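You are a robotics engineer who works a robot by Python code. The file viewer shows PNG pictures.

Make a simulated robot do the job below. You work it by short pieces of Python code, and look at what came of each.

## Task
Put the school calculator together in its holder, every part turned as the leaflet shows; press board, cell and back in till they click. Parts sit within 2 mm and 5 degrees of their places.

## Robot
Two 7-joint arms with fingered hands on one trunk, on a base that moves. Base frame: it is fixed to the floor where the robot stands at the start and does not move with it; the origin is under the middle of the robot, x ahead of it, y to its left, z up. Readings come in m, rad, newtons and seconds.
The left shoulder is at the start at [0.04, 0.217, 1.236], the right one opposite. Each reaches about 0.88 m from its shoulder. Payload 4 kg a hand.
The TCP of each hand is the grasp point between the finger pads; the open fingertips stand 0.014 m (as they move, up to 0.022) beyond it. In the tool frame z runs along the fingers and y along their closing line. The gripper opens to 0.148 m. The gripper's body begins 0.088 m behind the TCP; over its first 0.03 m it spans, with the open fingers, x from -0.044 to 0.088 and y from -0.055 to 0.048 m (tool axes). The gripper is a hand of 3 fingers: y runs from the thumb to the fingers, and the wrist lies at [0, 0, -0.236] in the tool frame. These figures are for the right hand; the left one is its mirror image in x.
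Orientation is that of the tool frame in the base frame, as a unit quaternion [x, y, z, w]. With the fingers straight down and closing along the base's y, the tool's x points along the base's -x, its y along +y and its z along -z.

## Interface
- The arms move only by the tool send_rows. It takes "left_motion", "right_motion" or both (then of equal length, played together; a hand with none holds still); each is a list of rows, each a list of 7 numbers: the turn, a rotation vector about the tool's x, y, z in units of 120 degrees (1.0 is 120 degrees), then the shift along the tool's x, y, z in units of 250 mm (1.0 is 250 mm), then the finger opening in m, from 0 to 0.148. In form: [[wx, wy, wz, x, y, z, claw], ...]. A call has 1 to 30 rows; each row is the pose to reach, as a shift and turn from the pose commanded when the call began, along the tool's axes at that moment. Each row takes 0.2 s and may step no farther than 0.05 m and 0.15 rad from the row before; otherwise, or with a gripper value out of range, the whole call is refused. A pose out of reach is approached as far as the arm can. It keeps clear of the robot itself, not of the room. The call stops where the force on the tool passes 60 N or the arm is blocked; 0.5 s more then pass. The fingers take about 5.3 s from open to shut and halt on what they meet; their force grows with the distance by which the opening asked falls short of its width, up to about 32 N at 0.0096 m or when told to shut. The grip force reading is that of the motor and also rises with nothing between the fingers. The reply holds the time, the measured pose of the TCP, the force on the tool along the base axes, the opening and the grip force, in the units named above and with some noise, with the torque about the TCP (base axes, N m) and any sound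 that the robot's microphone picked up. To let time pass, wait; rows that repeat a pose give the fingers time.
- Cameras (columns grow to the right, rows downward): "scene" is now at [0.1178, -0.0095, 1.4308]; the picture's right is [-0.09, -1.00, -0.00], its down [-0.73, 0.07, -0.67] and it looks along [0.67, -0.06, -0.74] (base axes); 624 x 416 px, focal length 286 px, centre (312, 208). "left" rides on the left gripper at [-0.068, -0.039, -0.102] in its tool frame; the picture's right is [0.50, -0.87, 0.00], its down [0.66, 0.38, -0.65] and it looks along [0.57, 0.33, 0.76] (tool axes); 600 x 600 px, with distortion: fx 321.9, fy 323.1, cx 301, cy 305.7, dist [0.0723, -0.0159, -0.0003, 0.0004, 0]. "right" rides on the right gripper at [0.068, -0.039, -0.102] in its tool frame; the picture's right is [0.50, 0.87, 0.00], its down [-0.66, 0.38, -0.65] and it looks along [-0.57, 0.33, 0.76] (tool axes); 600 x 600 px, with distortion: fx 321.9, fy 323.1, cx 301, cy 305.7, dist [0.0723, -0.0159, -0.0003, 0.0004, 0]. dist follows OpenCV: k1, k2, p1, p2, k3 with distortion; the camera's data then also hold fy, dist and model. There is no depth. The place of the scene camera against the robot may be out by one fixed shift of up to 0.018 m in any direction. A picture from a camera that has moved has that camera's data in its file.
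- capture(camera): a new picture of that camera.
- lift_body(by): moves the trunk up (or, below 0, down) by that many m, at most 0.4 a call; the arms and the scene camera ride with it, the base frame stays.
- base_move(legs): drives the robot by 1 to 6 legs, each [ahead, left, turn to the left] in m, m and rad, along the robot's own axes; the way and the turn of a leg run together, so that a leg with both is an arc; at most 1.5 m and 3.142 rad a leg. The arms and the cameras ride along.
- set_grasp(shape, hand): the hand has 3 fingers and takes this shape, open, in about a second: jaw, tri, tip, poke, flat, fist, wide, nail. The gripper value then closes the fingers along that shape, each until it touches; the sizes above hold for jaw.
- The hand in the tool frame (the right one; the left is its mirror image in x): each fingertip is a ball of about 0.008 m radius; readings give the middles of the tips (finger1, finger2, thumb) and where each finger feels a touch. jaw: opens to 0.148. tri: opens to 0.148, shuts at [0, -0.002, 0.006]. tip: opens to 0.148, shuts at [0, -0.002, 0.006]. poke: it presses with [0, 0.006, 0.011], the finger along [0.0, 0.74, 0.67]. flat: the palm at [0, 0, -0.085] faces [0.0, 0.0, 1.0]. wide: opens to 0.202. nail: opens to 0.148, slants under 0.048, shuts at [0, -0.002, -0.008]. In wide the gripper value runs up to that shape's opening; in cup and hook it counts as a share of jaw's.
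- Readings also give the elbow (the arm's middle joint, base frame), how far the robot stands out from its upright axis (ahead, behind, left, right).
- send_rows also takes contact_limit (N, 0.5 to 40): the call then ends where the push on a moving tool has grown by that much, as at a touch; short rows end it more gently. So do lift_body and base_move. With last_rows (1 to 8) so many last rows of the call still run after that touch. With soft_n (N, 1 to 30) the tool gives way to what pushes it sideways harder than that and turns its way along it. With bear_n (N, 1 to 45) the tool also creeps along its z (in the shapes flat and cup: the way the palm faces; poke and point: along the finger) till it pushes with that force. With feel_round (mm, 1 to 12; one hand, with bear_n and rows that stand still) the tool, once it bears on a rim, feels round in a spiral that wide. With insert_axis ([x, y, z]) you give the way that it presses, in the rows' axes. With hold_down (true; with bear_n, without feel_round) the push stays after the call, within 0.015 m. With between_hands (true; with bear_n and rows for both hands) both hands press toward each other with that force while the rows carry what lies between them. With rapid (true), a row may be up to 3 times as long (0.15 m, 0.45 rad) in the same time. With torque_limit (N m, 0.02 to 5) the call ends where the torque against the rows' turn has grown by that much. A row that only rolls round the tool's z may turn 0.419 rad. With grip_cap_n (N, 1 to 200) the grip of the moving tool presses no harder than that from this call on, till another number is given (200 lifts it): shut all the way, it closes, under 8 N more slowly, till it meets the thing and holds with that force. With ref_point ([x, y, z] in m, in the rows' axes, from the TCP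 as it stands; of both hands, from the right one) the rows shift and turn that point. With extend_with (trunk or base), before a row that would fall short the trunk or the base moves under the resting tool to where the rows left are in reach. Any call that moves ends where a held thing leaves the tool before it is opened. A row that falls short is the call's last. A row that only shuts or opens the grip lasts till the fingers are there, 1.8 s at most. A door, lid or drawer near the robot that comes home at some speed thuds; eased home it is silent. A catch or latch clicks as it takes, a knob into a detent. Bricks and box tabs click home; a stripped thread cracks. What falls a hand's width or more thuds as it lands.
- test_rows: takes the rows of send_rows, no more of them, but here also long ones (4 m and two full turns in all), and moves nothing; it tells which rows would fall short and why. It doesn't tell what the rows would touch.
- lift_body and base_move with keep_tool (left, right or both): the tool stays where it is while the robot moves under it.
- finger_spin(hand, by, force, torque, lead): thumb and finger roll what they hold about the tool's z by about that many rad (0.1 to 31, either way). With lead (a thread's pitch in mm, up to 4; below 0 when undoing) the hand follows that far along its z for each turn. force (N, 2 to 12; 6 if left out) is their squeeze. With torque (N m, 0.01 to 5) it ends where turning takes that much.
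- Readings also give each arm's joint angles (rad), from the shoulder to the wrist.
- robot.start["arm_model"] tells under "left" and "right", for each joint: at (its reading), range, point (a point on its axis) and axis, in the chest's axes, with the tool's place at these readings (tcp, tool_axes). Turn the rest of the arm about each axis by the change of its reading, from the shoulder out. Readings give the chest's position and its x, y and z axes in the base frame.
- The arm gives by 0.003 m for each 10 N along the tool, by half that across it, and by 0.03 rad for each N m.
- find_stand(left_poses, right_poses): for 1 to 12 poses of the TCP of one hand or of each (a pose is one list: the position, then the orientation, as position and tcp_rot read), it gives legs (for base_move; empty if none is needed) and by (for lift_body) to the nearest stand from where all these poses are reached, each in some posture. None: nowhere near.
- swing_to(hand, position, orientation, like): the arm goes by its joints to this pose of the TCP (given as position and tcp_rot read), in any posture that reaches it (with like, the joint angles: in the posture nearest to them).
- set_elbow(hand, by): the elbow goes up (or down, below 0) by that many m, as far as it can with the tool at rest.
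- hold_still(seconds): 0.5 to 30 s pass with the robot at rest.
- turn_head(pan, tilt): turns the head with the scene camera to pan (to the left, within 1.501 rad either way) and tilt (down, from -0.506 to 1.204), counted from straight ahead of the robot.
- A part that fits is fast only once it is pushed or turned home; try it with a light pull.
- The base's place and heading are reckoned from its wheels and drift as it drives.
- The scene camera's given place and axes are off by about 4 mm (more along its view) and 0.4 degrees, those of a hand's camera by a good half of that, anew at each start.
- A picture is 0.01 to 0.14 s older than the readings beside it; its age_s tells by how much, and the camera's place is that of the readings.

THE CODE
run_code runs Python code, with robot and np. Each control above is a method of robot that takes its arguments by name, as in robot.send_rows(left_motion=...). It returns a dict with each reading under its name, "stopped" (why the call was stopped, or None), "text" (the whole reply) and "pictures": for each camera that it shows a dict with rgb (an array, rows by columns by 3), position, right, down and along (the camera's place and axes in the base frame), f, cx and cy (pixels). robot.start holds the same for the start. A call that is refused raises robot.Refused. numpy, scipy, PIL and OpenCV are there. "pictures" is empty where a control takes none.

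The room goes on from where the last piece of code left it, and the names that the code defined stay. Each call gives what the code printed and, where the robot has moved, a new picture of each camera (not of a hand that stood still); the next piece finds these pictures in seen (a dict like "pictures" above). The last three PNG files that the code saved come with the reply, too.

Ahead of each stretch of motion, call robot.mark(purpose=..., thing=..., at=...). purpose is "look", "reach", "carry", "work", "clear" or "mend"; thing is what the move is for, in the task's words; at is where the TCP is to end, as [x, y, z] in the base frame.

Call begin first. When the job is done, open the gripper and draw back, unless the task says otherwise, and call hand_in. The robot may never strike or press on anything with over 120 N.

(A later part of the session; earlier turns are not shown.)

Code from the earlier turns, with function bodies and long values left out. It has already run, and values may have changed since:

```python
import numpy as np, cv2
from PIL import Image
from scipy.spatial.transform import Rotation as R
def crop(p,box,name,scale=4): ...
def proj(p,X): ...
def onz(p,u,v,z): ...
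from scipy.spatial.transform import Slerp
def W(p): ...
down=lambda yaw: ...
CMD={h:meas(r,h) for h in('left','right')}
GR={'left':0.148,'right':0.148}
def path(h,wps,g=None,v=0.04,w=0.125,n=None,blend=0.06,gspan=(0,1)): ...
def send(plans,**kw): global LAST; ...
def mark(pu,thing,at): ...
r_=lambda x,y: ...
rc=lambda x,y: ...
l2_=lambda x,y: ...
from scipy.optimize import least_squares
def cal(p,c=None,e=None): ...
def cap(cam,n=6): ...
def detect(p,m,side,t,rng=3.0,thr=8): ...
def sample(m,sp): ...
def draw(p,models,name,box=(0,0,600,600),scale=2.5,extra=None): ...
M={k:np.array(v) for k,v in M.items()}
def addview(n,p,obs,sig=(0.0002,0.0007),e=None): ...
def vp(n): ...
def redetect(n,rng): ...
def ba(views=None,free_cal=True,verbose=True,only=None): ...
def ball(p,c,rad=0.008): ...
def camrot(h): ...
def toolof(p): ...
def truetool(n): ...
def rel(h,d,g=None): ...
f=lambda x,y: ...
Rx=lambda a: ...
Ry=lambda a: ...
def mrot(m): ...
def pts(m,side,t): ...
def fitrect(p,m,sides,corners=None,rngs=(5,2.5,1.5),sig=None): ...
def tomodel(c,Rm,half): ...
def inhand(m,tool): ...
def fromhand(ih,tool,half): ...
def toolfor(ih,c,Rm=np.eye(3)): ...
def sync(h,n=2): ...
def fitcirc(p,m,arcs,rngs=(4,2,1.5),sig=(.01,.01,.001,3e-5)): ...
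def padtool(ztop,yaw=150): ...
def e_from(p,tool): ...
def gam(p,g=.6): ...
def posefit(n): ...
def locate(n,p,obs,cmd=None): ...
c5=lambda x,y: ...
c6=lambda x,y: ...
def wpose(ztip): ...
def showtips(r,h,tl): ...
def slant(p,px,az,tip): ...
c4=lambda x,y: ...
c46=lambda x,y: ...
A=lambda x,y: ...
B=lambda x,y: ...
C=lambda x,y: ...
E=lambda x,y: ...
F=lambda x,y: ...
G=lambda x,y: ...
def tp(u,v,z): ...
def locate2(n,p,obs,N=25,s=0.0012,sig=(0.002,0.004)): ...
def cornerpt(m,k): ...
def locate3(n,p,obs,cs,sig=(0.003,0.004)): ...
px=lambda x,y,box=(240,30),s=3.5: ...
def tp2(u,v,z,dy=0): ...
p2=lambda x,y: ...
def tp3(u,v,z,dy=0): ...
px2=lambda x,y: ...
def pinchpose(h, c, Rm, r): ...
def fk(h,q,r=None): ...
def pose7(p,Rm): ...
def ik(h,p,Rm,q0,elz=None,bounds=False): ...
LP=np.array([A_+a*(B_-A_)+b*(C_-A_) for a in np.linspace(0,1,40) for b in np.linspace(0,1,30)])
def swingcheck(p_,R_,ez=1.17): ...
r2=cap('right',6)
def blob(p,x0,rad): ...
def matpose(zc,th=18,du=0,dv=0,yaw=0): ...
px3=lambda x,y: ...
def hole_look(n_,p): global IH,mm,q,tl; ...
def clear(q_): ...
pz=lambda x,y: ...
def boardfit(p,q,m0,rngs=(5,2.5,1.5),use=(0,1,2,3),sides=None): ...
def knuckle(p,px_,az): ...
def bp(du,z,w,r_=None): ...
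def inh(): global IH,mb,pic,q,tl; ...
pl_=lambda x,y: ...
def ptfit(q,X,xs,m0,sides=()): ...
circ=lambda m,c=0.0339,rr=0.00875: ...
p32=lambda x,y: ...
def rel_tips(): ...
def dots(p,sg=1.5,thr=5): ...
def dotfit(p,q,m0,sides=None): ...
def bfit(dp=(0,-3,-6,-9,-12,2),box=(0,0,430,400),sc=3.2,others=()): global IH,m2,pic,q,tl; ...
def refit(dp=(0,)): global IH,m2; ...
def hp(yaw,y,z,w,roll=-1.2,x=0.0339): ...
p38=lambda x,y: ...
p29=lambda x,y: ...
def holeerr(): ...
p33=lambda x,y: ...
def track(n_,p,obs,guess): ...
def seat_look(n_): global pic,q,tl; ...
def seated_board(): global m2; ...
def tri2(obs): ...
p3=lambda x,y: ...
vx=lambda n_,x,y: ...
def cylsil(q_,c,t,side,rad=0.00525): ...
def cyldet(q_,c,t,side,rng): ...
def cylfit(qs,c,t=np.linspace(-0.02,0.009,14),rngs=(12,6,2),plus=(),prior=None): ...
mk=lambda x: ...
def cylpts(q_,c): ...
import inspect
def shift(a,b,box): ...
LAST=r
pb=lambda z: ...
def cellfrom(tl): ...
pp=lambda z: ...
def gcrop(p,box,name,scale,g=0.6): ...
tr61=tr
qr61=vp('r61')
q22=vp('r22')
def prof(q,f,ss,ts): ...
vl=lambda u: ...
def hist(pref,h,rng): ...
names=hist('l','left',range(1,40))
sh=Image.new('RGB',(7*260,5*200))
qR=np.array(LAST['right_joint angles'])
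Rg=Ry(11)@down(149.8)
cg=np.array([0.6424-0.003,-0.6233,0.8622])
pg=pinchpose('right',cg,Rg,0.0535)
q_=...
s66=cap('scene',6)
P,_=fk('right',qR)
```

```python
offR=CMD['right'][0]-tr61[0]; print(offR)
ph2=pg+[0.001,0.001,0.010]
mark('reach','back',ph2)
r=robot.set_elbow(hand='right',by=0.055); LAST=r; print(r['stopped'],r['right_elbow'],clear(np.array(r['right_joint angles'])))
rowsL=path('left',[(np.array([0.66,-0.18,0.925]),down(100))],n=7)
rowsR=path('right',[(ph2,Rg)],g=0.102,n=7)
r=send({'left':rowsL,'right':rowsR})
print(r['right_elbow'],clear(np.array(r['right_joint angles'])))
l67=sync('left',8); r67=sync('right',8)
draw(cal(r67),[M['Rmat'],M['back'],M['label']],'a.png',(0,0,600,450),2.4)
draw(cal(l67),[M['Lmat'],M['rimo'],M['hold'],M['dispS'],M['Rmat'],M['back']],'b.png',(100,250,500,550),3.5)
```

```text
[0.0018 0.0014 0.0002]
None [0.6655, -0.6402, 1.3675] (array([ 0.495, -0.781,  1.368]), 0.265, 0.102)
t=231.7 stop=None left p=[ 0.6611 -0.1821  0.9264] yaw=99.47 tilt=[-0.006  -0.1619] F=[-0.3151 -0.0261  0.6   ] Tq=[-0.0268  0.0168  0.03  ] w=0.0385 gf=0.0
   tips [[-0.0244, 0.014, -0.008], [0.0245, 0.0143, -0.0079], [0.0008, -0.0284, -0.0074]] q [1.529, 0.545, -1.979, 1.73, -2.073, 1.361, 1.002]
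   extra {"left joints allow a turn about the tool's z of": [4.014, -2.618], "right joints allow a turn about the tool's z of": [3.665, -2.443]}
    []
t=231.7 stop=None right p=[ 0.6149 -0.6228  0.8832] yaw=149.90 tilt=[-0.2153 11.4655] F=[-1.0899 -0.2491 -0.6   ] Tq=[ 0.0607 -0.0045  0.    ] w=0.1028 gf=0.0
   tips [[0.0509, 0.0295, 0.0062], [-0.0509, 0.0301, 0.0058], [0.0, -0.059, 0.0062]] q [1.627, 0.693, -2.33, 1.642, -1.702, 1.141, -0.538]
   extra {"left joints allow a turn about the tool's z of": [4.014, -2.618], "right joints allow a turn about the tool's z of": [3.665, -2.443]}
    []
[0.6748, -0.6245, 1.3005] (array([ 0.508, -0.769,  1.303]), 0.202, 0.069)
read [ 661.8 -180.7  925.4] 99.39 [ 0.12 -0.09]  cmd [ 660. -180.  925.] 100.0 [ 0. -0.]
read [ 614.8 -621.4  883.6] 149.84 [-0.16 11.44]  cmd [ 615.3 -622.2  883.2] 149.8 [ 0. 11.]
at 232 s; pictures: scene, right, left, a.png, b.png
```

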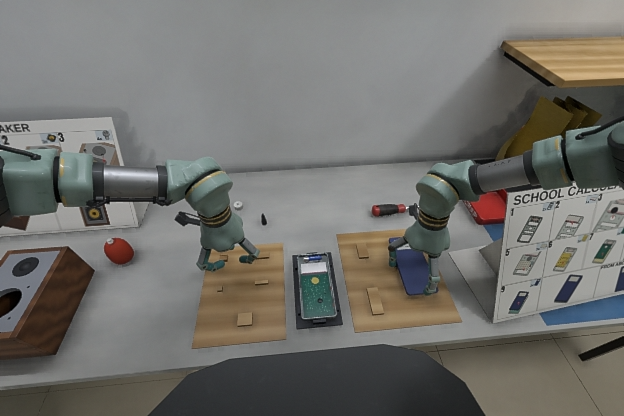

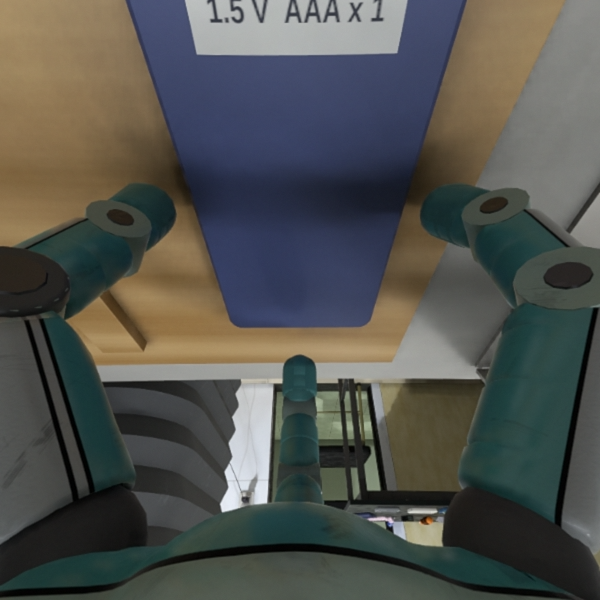

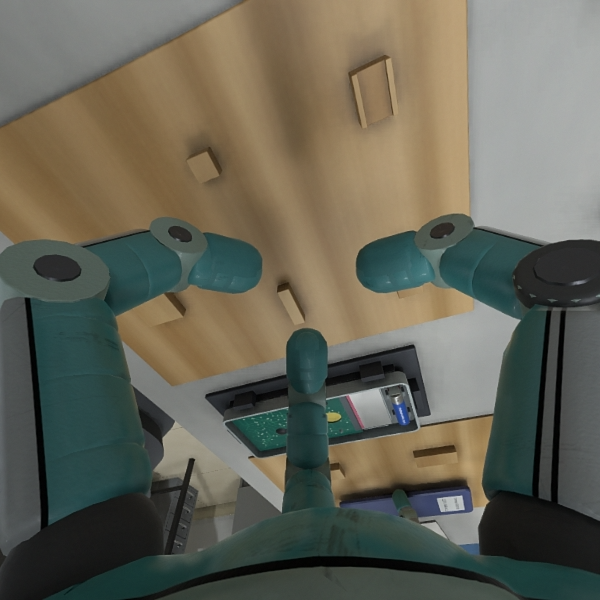

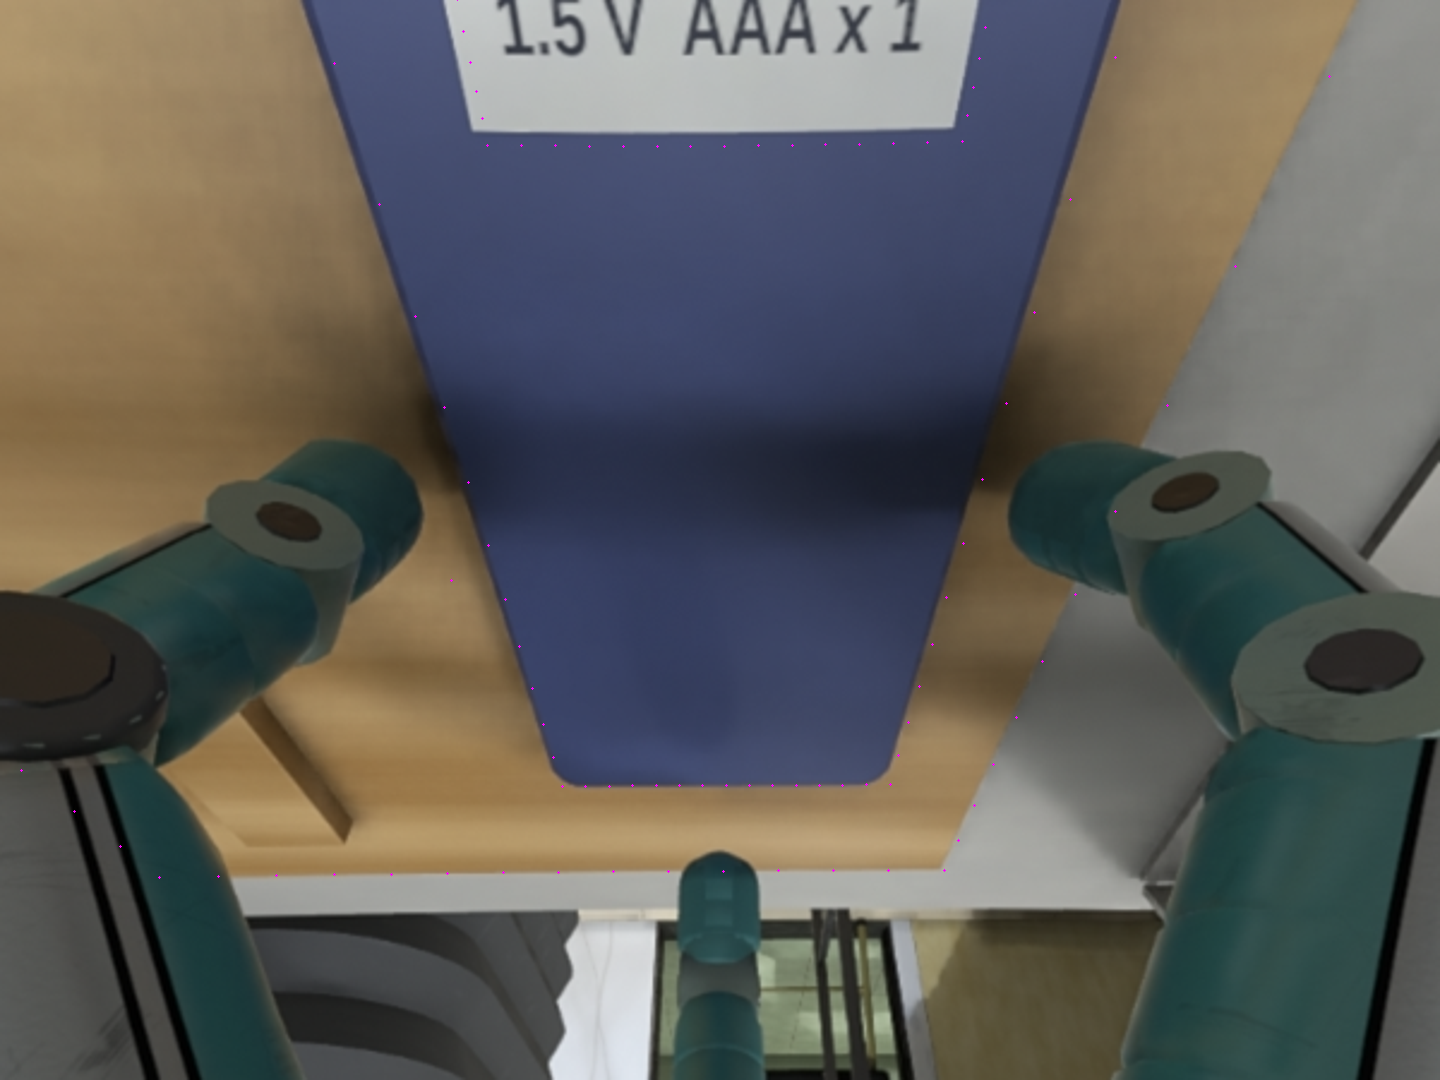

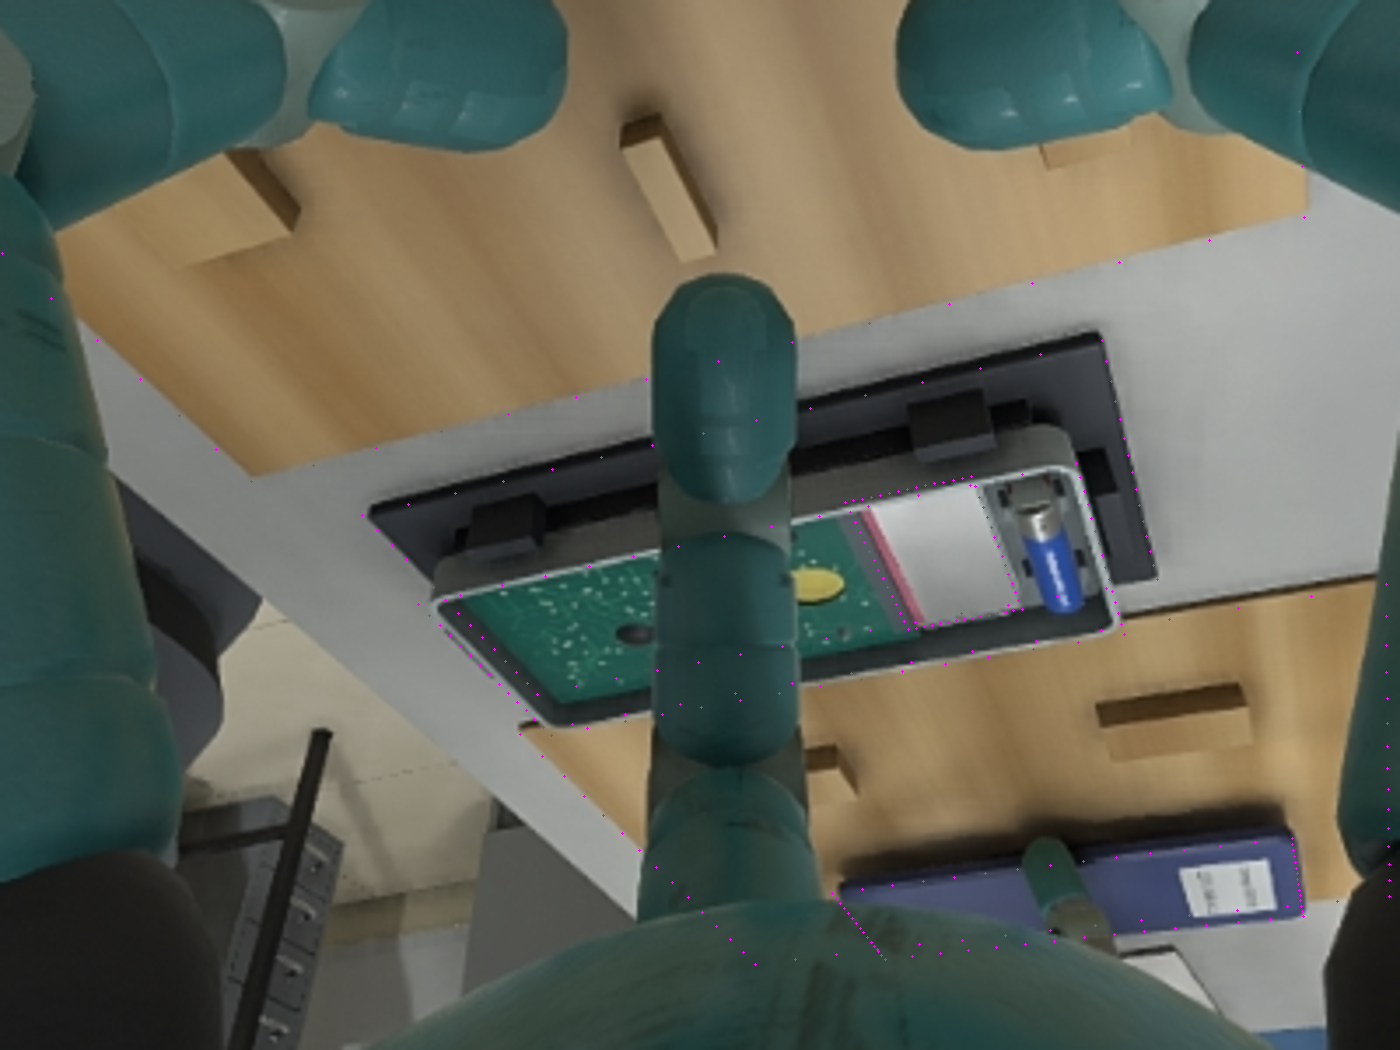

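```python
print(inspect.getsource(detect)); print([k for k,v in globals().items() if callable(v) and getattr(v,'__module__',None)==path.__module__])
ml=fitrect(qr61,M['label'],['n',('l',-0.9,0.0),('r',-0.9,0.0)],sig=[.02,.02,1e-5,.3,1e-5,1e-3,1e-5,1e-5],rngs=(3,1.5)); M['label']=ml[:6]
M['backT']=np.array([0.6424,-0.6233,0.8666,-0.0014,0.0813,0.0375])
o67={'label':['n',('l',-0.9,0.0),('r',-0.9,0.0)],'back':[('l',-0.8,-0.15),('l',0.15,0.6),('r',-0.8,-0.15),('r',0.15,0.6)],'backT':[('n',-0.7,0.7)],'Rmat':[('r',-0.95,-0.4),('r',0.1,0.45),('n',-0.95,-0.6),('n',-0.3,0.6)]}
tr=locate3('r67',r67,o67,[('Rmat','nr',px(941,868,(0,0),2.4)),('label','nl',px(472,130,(0,0),2.4)),('label','nr',px(954,127,(0,0),2.4))],sig=(0.002,0.002)); tr67=tr
qr67=vp('r67'); showtips(LAST,'right',tr)
draw(qr67,[M['Rmat'],M['back'],M['label']],'a.png',(0,0,600,450),2.4,extra=np.concatenate([ball(qr67,tr[0]+tr[1]@np.array(t)) for t in LAST['right_fingertips']]) if len(inspect.signature(ball).parameters)>=2 else None)
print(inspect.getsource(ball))
```

```text
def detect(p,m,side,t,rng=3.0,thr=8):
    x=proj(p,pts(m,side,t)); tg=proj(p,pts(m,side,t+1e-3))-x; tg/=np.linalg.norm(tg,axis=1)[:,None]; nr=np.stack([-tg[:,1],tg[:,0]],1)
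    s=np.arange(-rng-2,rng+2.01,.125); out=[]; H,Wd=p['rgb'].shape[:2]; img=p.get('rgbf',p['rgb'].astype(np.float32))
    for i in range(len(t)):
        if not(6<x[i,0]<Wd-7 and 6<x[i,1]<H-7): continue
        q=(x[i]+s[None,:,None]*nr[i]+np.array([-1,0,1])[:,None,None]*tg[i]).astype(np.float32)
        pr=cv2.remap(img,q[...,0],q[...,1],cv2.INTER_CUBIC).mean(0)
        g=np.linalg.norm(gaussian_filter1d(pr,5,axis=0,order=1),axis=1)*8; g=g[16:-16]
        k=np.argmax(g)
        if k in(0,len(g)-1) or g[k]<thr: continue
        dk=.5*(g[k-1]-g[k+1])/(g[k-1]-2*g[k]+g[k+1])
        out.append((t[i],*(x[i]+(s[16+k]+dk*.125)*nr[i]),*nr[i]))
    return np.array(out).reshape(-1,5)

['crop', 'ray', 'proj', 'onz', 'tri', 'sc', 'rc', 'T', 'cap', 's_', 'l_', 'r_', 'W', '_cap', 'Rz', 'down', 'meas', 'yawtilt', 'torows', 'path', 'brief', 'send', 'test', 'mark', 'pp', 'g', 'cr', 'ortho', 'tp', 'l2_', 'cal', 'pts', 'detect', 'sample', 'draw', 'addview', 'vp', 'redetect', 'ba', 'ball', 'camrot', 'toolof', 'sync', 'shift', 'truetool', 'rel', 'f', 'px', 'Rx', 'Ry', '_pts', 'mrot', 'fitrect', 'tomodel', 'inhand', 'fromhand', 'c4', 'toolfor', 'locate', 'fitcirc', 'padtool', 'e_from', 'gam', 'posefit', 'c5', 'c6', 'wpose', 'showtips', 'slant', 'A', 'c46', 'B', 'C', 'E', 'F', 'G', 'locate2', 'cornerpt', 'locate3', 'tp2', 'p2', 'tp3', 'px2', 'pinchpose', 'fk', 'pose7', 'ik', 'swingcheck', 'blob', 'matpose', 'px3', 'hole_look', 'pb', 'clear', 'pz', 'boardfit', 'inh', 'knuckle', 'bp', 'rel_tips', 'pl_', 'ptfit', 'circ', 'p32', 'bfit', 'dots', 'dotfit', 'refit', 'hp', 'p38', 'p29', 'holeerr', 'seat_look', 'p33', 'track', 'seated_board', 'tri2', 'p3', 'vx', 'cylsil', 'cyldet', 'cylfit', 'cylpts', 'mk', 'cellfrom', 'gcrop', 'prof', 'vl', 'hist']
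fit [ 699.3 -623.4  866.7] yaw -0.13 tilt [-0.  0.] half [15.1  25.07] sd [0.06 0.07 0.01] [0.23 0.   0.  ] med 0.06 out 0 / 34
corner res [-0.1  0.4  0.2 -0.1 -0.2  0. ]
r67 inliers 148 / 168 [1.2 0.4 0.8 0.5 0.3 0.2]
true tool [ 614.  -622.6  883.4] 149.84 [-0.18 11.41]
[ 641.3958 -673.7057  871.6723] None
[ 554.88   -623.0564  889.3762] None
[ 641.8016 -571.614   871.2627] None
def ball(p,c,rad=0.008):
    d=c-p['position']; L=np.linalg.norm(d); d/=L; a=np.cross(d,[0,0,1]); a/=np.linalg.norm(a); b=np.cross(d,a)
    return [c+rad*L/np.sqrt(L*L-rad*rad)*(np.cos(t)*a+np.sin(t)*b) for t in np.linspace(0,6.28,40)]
at 232 s; pictures: a.png
```

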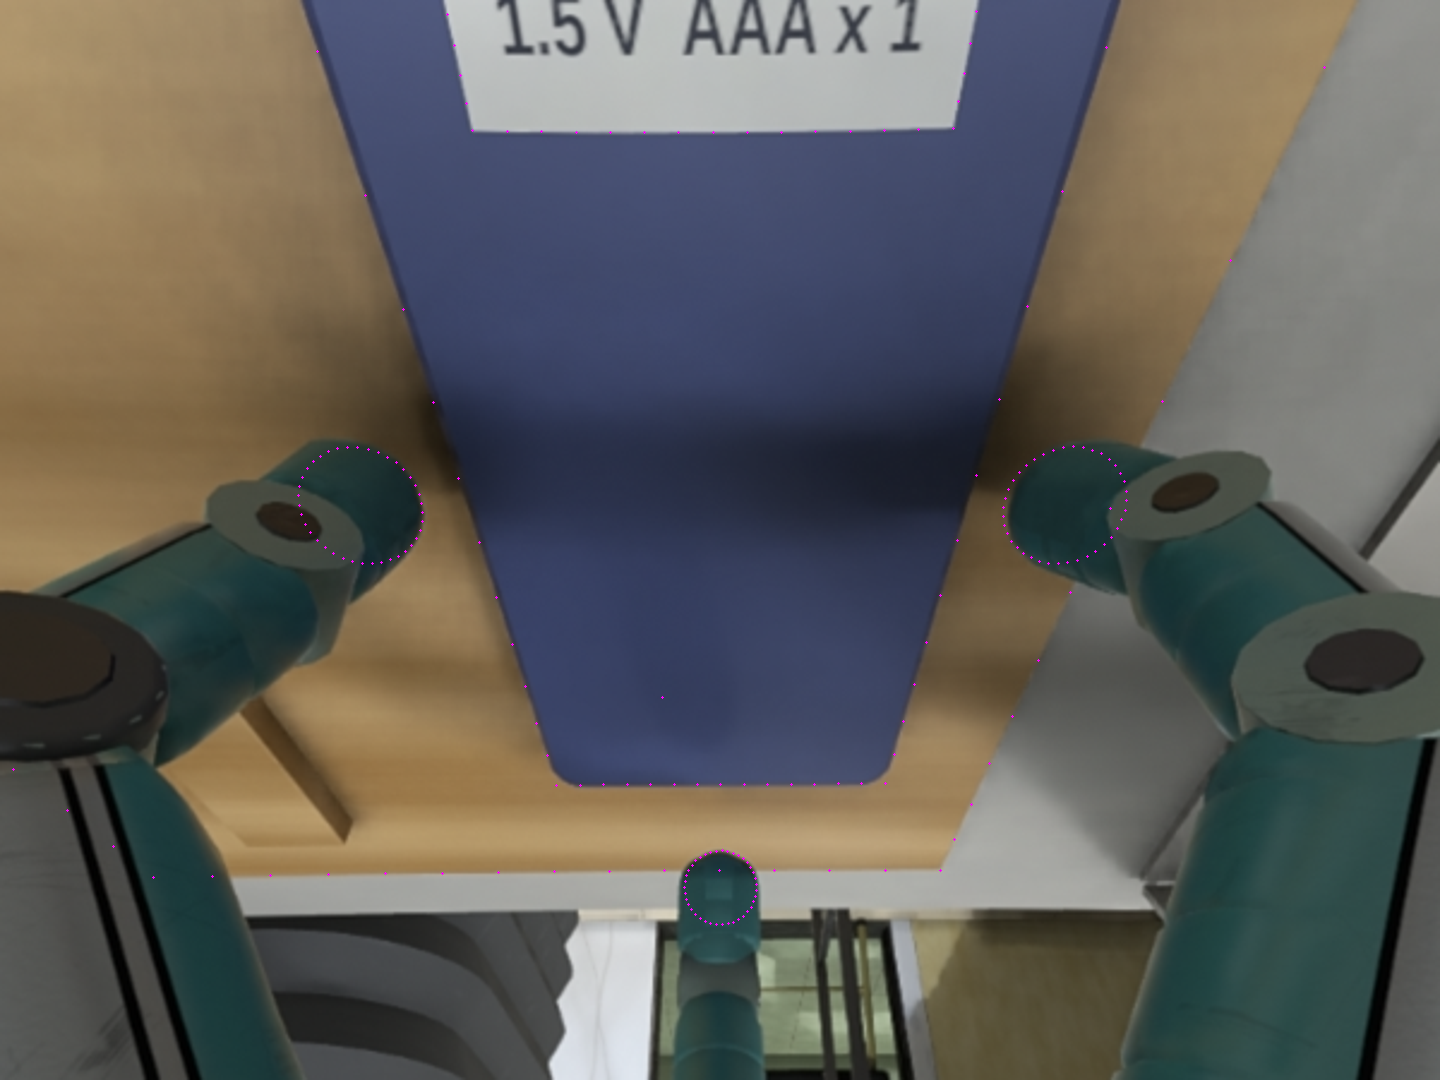

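```python
tg=CMD['right'][0]+[0.0008,-0.0005,-0.0099]
mark('reach','back',tg)
r=send({'right':path('right',[(tg,Rg)],g=0.097,n=3)})
print(r['right_elbow'],clear(np.array(r['right_joint angles'])))
r68=sync('right',8)
def labelcorners(p,guess):
    g=cv2.cvtColor(p['rgb'],cv2.COLOR_RGB2GRAY)
    m=((p['rgb'].min(2)>120)&(p['rgb'].max(2).astype(int)-p['rgb'].min(2)<30)).astype(np.uint8)
    n,lab=cv2.connectedComponents(m); gx=np.mean(guess,0); k=lab[max(int(gx[1])-12,2),int(gx[0])]
    ys,xs=np.nonzero(lab==k); a=np.argmax(ys-xs); b=np.argmax(ys+xs)
    return (xs[a]-.3,ys[a]+.5),(xs[b]+.3,ys[b]+.5)
lc=labelcorners(r68,proj(cal(r68),np.array([cornerpt(M['label'],'nl'),cornerpt(M['label'],'nr')]))); print(lc)
o68=dict(o67); o68['label']=['n',('l',-0.95,-0.4),('r',-0.95,-0.4)]
tr=locate3('r68',r68,o68,[('label','nl',lc[0]),('label','nr',lc[1])],sig=(0.002,0.002)); tr68=tr
qr68=vp('r68'); showtips(LAST,'right',tr)
draw(qr68,[M['Rmat'],M['back'],M['label']],'a.png',(0,0,600,450),2.4,extra=np.concatenate([ball(qr68,tr[0]+tr[1]@np.array(t)) for t in LAST['right_fingertips']]))
```

```text
t=232.8 stop=None right p=[ 0.615  -0.6231  0.8737] yaw=149.79 tilt=[-0.3532 11.401 ] F=[ 0.1233 -0.3388  1.2   ] Tq=[-0.0509  0.0021 -0.03  ] w=0.0959 gf=0.0
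   tips [[0.0476, 0.0274, 0.0063], [-0.0495, 0.0274, 0.0063], [0.0004, -0.0574, 0.0059]] q [1.557, 0.71, -2.246, 1.614, -1.772, 1.194, -0.553]
   extra {'right_touch': [[0.052, 0.0251, 0.0145], None, None], "right joints allow a turn about the tool's z of": [3.665, -2.443]}
    []
[0.6701, -0.6305, 1.283] (array([ 0.505, -0.774,  1.285]), 0.19, 0.06)
read [ 615.8 -622.8  873.1] 149.82 [-0.29 11.32]  cmd [ 616.1 -622.7  873.3] 149.8 [ 0. 11.]
((np.float64(183.7), np.float64(75.5)), (np.float64(396.3), np.float64(73.5)))
corner res [ 0.  -0.4  0.   0.4]
r68 inliers 145 / 168 [ 1.5  0.6  0.2 -1.2 -2.5  1.4]
true tool [ 615.2 -623.9  873.6] 149.66 [-0.23 11.39]
[ 640.6801 -671.6778  862.2283] [ 3.2424 -0.2726 -9.0168]
[ 558.5118 -622.5921  878.5796] None
[ 642.7835 -574.6498  861.8164] None
at 233 s; pictures: scene, right, a.png
```

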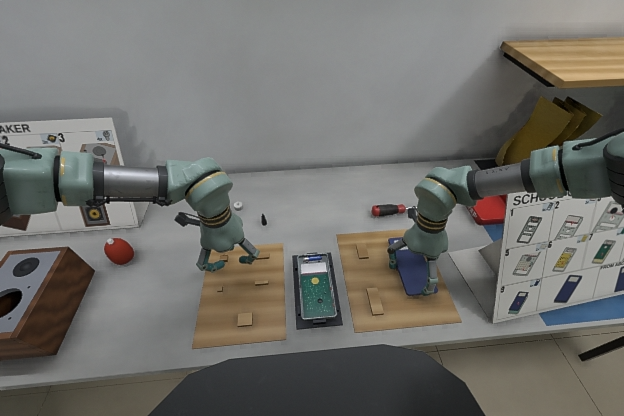

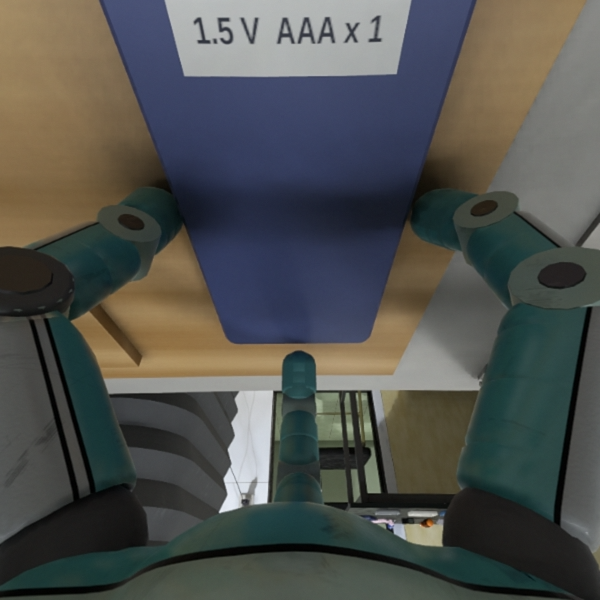

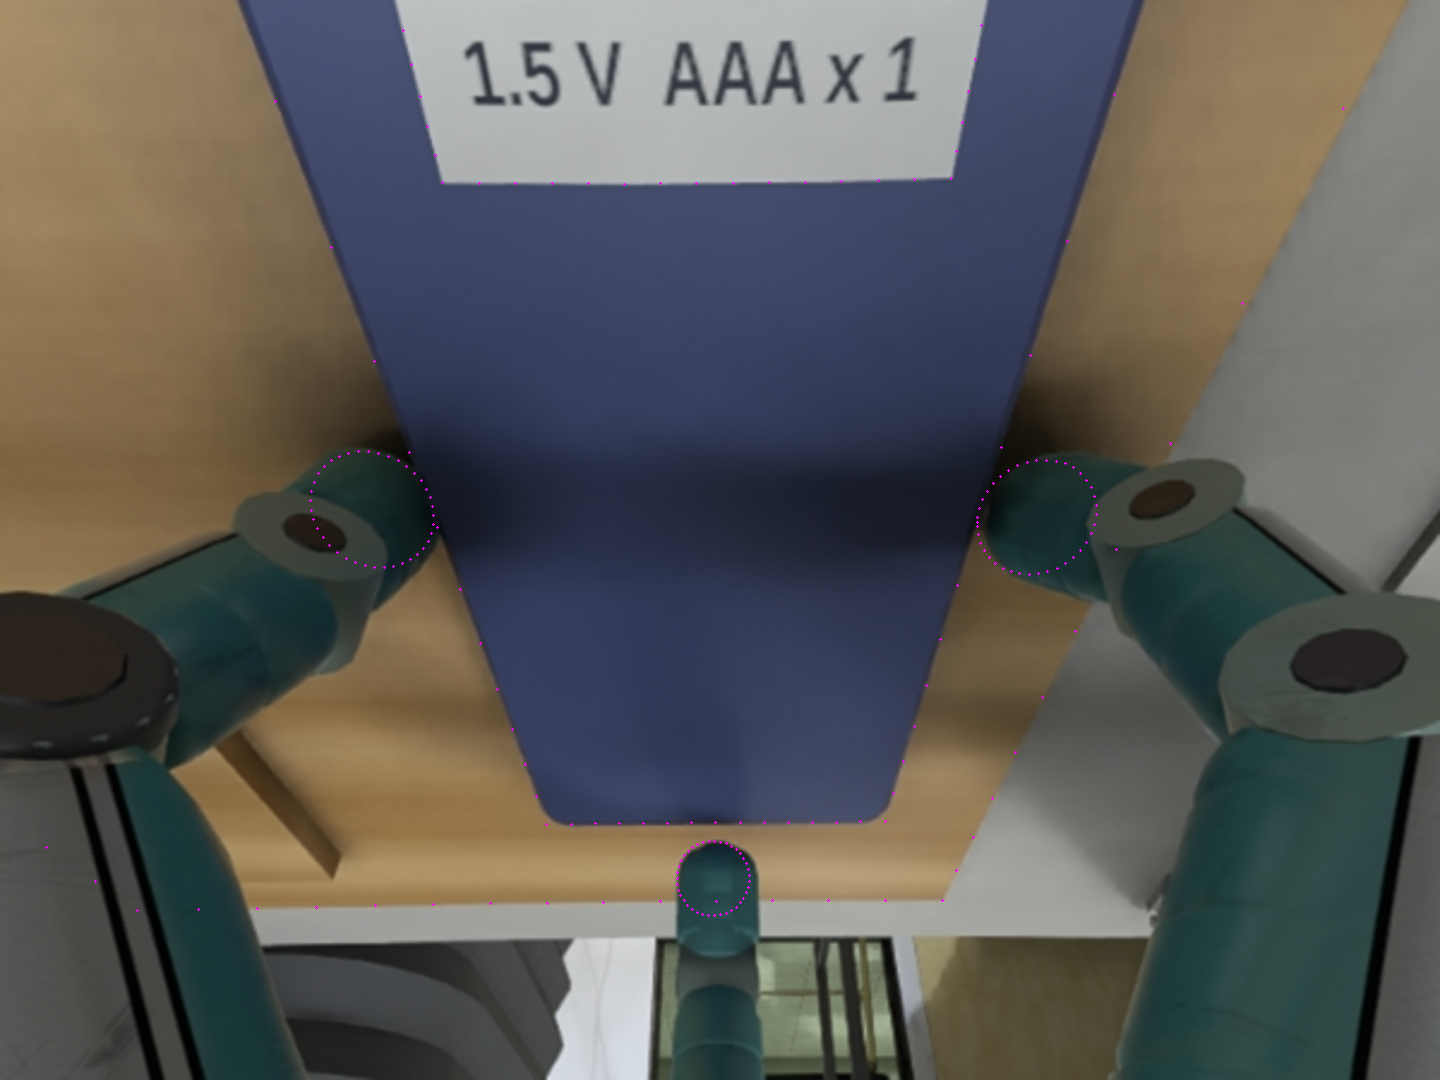

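```python
r=send({'right':[rel('right',[-0.0002,0.0003,0],g) for g in (0.092,0.088,0.084)]},grip_cap_n=4)
r69=sync('right',8)
o69={'Rmat':o67['Rmat']}
tr=track('r69',r69,o69,tr68[0]+[-0.0002,0.0003,0]); tr69=tr
qr69=vp('r69'); showtips(LAST,'right',tr)
# rigid multi-edge model of the back
B0=np.r_[M['back'],0,0]
SUB={k:(mrot(B0).T@(M[k][:3]-B0[:3]),M[k][4:6].copy()) for k in ('back','backT','label')}
SUB['backB']=(np.array([0,0,-0.0035]),M['back'][4:6].copy())
def sub(x,k):
    m=np.r_[x[:4],SUB[k][1],x[4:6]]; m[:3]=x[:3]+mrot(m)@SUB[k][0]; return m
OB={'label':['n',('l',-0.95,-0.2),('r',-0.95,-0.2)],'back':[('l',-0.8,-0.2),('l',0.2,0.6),('r',-0.8,-0.2),('r',0.2,0.6)],'backT':[('n',-0.7,-0.3),('n',0.3,0.7)]}
def backfit(views,x0,cs=None,rngs=(3,1.5,1.2),sig=(.02,.02,.02,.3,.3,.3)):
    x=np.array(x0,float); sig=np.array(sig)
    if cs:
        f=lambda x:np.r_[np.concatenate([proj(q,pts(sub(x,k),s,np.array([t])))[0]-np.array(p_) for q,k,s,t,p_ in cs]),(x-x0)/np.array([.01,.01,.01,.03,.03,.05])]
        x=least_squares(f,x,x_scale=1e-3).x
    for rng in rngs:
        dd=[(q,k,sp[0],detect(q,sub(x,k),*sample(None,sp),rng,thr=5)) for q,ob in views for k in ob for sp in ob[k]]; dd=[d for d in dd if len(d[3])]
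        res=lambda x:np.concatenate([((proj(q,pts(sub(x,k),s,d[:,0]))-d[:,1:3])*d[:,3:5]).sum(1) for q,k,s,d in dd])
        s=least_squares(lambda x:np.r_[res(x),(x-x0)/sig],x,x_scale=1e-3,loss='soft_l1',f_scale=.4); x=s.x
    e=res(x); print('back',np.round(x[:3]*1000,1),'yaw/rx/ry',np.round(np.degrees(x[3:]),2),'n',len(e),'med',round(float(np.median(abs(e))),2),'out',int((abs(e)>1).sum())); return x
x68=backfit([(qr68,OB)],np.r_[B0[:4],0,0])
lc=labelcorners(r69,lc)
x69=backfit([(qr69,OB)],x68,cs=[(qr69,'label','n',1.,lc[0]),(qr69,'label','n',-1.,lc[1])])
draw(qr69,[M['Rmat'],sub(x69,'back'),sub(x69,'label')],'a.png',(0,0,600,450),2.4,extra=np.concatenate([ball(qr69,tr[0]+tr[1]@np.array(t)) for t in LAST['right_fingertips']]))
```

```text
t=234.1 stop=None right p=[ 0.6148 -0.6231  0.8735] yaw=149.79 tilt=[-0.2468 11.3584] F=[-0.6042 -0.3674  1.3   ] Tq=[0.   0.   0.01] w=0.0849 gf=1.2
   tips [[0.0433, 0.0275, 0.006], [-0.0404, 0.0236, 0.0056], [-0.0002, -0.0511, 0.006]] q [1.557, 0.714, -2.246, 1.618, -1.773, 1.192, -0.55]
   extra {'left_mean force': [0.03, -0.01, -0.04], 'right_mean force': [0.43, 0.33, 0.89], 'right_touch': [[0.0419, 0.0219, 0.0063], None, [0.0036, -0.048, 0.0072]], "right joints allow a turn about the tool's z of": [3.665, -2.443]}
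    []
read [ 614.4 -622.6  873.4] 149.89 [-0.07 11.33]  cmd [ 615.9 -622.4  873.3] 149.8 [ 0. 11.]
r69 inliers 54
true tool [ 614.6 -623.3  873.3] 149.89 [-0.21 11.37]
[ 636.5909 -668.8271  862.879 ] [ 1.5059  5.545  -0.6292]
[ 567.5886 -623.4359  876.9991] None
[ 638.3264 -579.0121  862.2013] [ 1.463  -4.593  -1.5015]
back [ 642.4 -623.3  865.1] yaw/rx/ry [-0.11  0.05 -0.08] n 124 med 0.09 out 0
back [ 639.6 -623.7  864.9] yaw/rx/ry [-0.6   0.01 -0.02] n 126 med 0.09 out 0
at 234 s; pictures: scene, right, a.png
```

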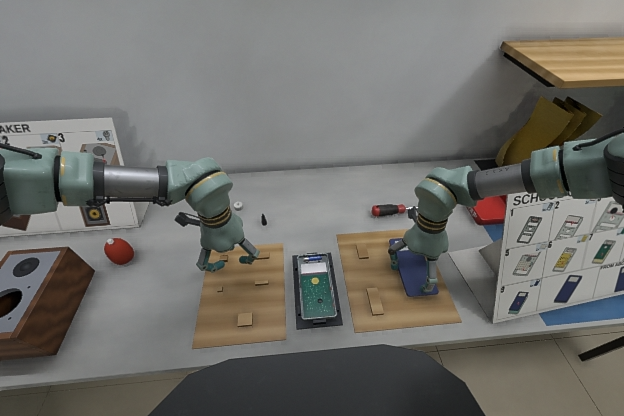

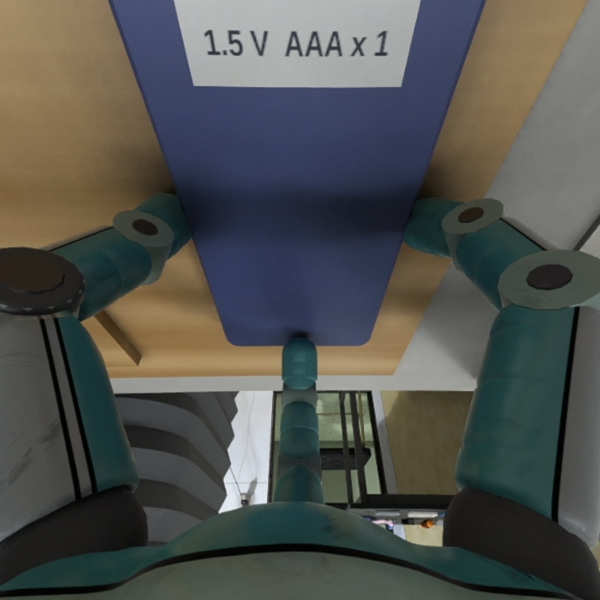

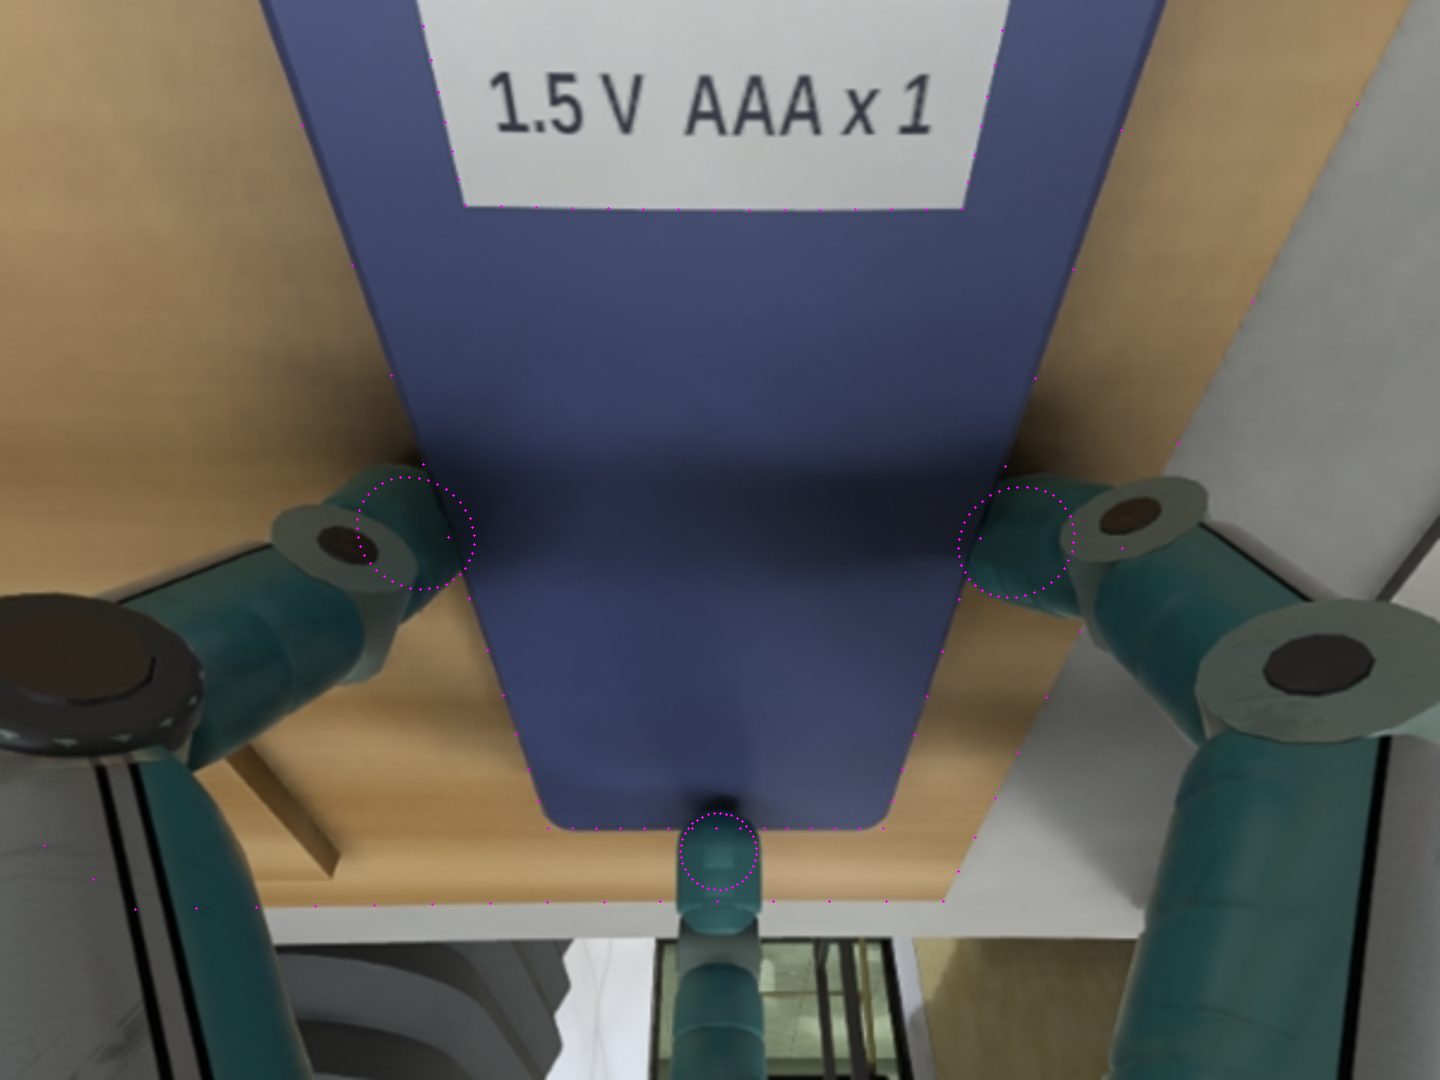

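```python
def inh_(x,t): m=np.r_[x[:4],0,0,x[4:]]; return t[1].T@(x[:3]-t[0]),t[1].T@mrot(m)
def fromh_(ih,t):
    Rm=t[1]@ih[1]; f=lambda a:R.from_matrix(mrot(np.r_[0,0,0,a[0],0,0,a[1:]]).T@Rm).as_rotvec()
    return np.r_[t[0]+t[1]@ih[0],least_squares(f,np.zeros(3)).x]
IH69=inh_(x69,tr69)
mark('carry','back',CMD['right'][0]+[0,0.001,0.010])
r=send({'right':[rel('right',[0,0,0.004]),rel('right',[0,0.001,0.010])]})
r70=sync('right',8)
t70=toolof(r70); q70=cal(r70); lc=labelcorners(r70,lc)
x70=backfit([(q70,OB)],fromh_(IH69,t70),cs=[(q70,'label','n',1.,lc[0]),(q70,'label','n',-1.,lc[1])])
IH70=inh_(x70,t70); y=fromh_(IH70,tr69); print('in-hand change',np.round((y-x69)[:3]*1000,2),np.round(np.degrees((y-x69)[3:]),2))
showtips(LAST,'right',tr69)
draw(q70,[M['Rmat'],sub(x70,'back'),sub(x70,'label')],'a.png',(0,0,600,450),2.4)
```

```text
t=235.1 stop=None right p=[ 0.6142 -0.6221  0.8826] yaw=149.79 tilt=[-0.2468 11.3584] F=[-0.4809 -0.7062 -0.5   ] Tq=[ 0.0073 -0.0121  0.02  ] w=0.0861 gf=4.0
   tips [[0.0449, 0.0251, 0.0057], [-0.0419, 0.024, 0.0058], [-0.0002, -0.0511, 0.006]] q [1.534, 0.744, -2.171, 1.639, -1.833, 1.267, -0.562]
   extra {'right_touch': [[0.042, 0.0204, 0.0059], None, [0.0029, -0.0469, 0.006]], "right joints allow a turn about the tool's z of": [3.665, -2.443]}
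    []
read [ 614.6 -623.7  882.4] 149.85 [-0.28 11.35]  cmd [ 615.9 -621.4  883.3] 149.8 [ 0. 11.]
back [ 640.2 -624.1  873.6] yaw/rx/ry [0.2  0.04 0.92] n 126 med 0.07 out 0
in-hand change [ 0.58 -0.06 -0.5 ] [0.83 0.1  0.97]
[ 639.1869 -667.5536  862.6582] [-0.1892  5.5199 -0.1862]
[ 566.0802 -623.0296  877.097 ] None
[ 638.3264 -579.0121  862.2013] [ 0.5651 -5.1886 -0.0947]
at 235 s; pictures: scene, right, a.png
```

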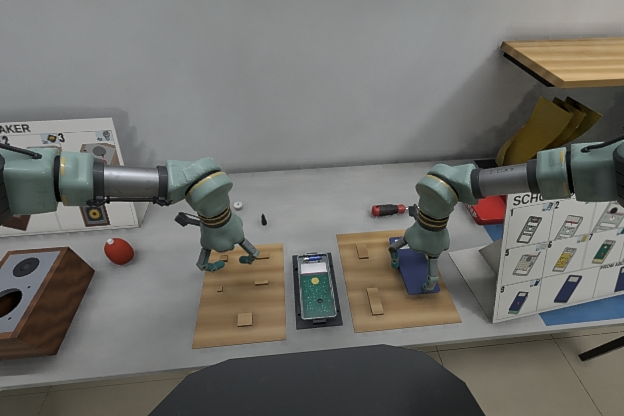

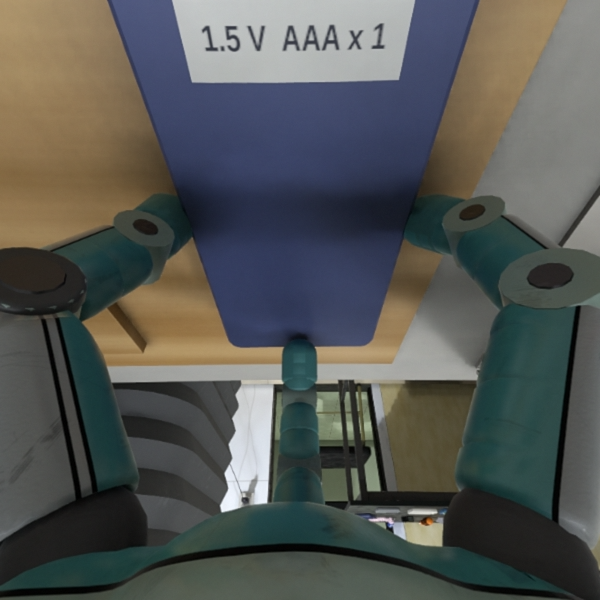

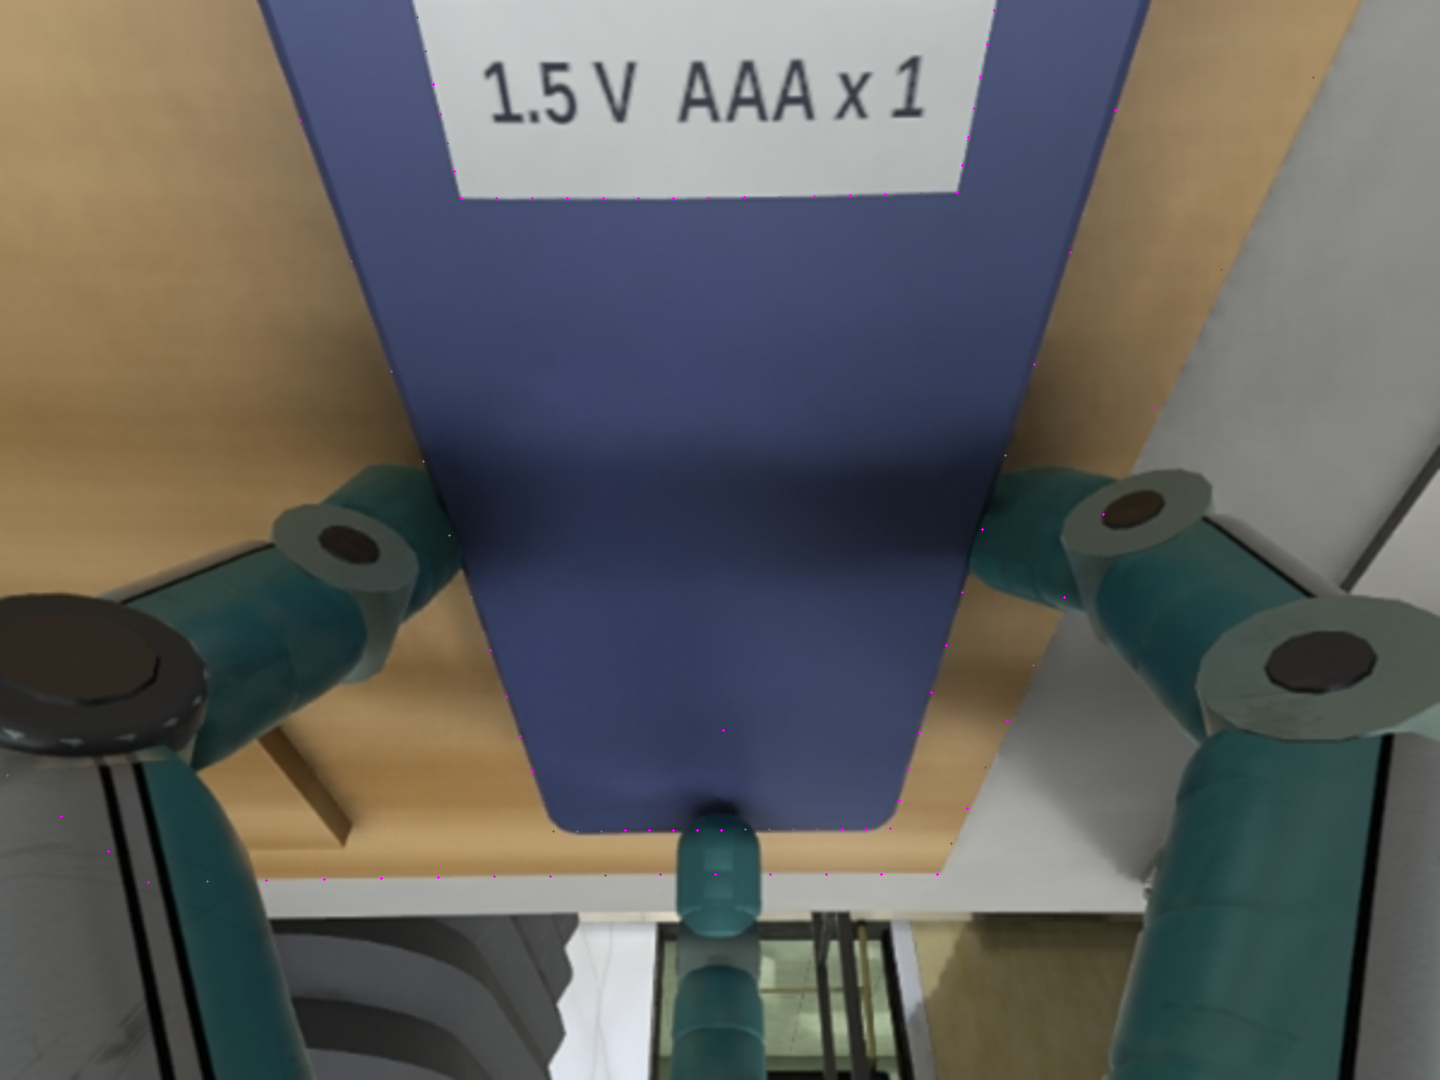

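```python
Rs=Ry(9.6)@down(149.6)
Rs_true=Ry(9.95)@down(149.65)
seat=np.array([0.6070,-0.3718,0.8774])
ps=lambda z:np.array([seat[0],seat[1],z])-Rs_true@IH70[0]-np.array([0.0003,-0.0003,0])
p0=CMD['right'][0]; pe=ps(0.883); print(p0,pe)
fr=[0.05,0.19,0.38,0.57,0.76,0.91,0.99,1.0]; zz=[0.009,0.016,0.020,0.020,0.020,0.020,0.016,None]
sl=Slerp([0,1],R.from_matrix([CMD['right'][1],Rs]))
rows=[(np.r_[p0[:2]+(pe-p0)[:2]*f_,pe[2] if z is None else p0[2]+z],sl(min(1,f_*1.5)).as_matrix(),GR['right']) for f_,z in zip(fr,zz)]
print([round(float(np.linalg.norm(a[0]-b[0])),4) for a,b in zip(rows,rows[1:])])
mark('carry','back',pe)
r=send({'right':rows})
r71=sync('right',6); l71=cap('left',6)
t71=toolof(r71); q71=cal(r71); lc=labelcorners(r71,lc)
x71=backfit([(q71,OB)],fromh_(IH70,t71),cs=[(q71,'label','n',1.,lc[0]),(q71,'label','n',-1.,lc[1])])
IH71=inh_(x71,t71); y=fromh_(IH71,tr69); print('in-hand change',np.round((y-x69)[:3]*1000,2),np.round(np.degrees((y-x69)[3:]),2))
showtips(LAST,'right',t71)
draw(q71,[M['Rmat'],M['Lmat'],M['hold'],sub(x71,'back'),sub(x71,'label')],'a.png',(0,0,600,450),2.4)
gcrop(l71,(195,330,445,470),'b.png',6,0.7)
```

```text
[ 0.6159 -0.6214  0.8833] [ 0.5809 -0.371   0.8912]
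[0.0361, 0.0482, 0.048, 0.048, 0.0379, 0.0206, 0.0085]
t=238.4 stop=None right p=[ 0.5802 -0.3721  0.8914] yaw=149.80 tilt=[-0.1673  9.7163] F=[ 0.5617 -0.6515 -0.7   ] Tq=[ 0.0389 -0.0095  0.02  ] w=0.0831 gf=1.9
   tips [[0.0447, 0.0257, 0.0054], [-0.0388, 0.0227, 0.0045], [-0.0002, -0.0511, 0.006]] q [1.461, 0.248, -2.023, 1.691, -1.946, 1.335, 0.01]
   extra {'right_touch': [[0.0413, 0.021, 0.0064], None, [0.0028, -0.0476, 0.0051]], "right joints allow a turn about the tool's z of": [3.491, -2.967]}
    []
read [ 580.  -372.7  892.2] 149.78 [-0.16  9.75]  cmd [ 580.9 -371.   891.2] 149.6 [-0.   9.6]
back [ 605.8 -373.   884.7] yaw/rx/ry [-0.34  0.78 -0.93] n 110 med 0.1 out 0
in-hand change [0.57 0.09 0.2 ] [0.36 0.74 0.72]
[ 604.3896 -417.4279  882.6197] [-0.7349  5.7699 -0.9045]
[ 534.9071 -372.7921  895.3434] None
[ 604.1229 -328.468   881.8083] [ 0.9723 -4.532   0.7588]
at 238 s; pictures: scene, right, a.png, b.png
```

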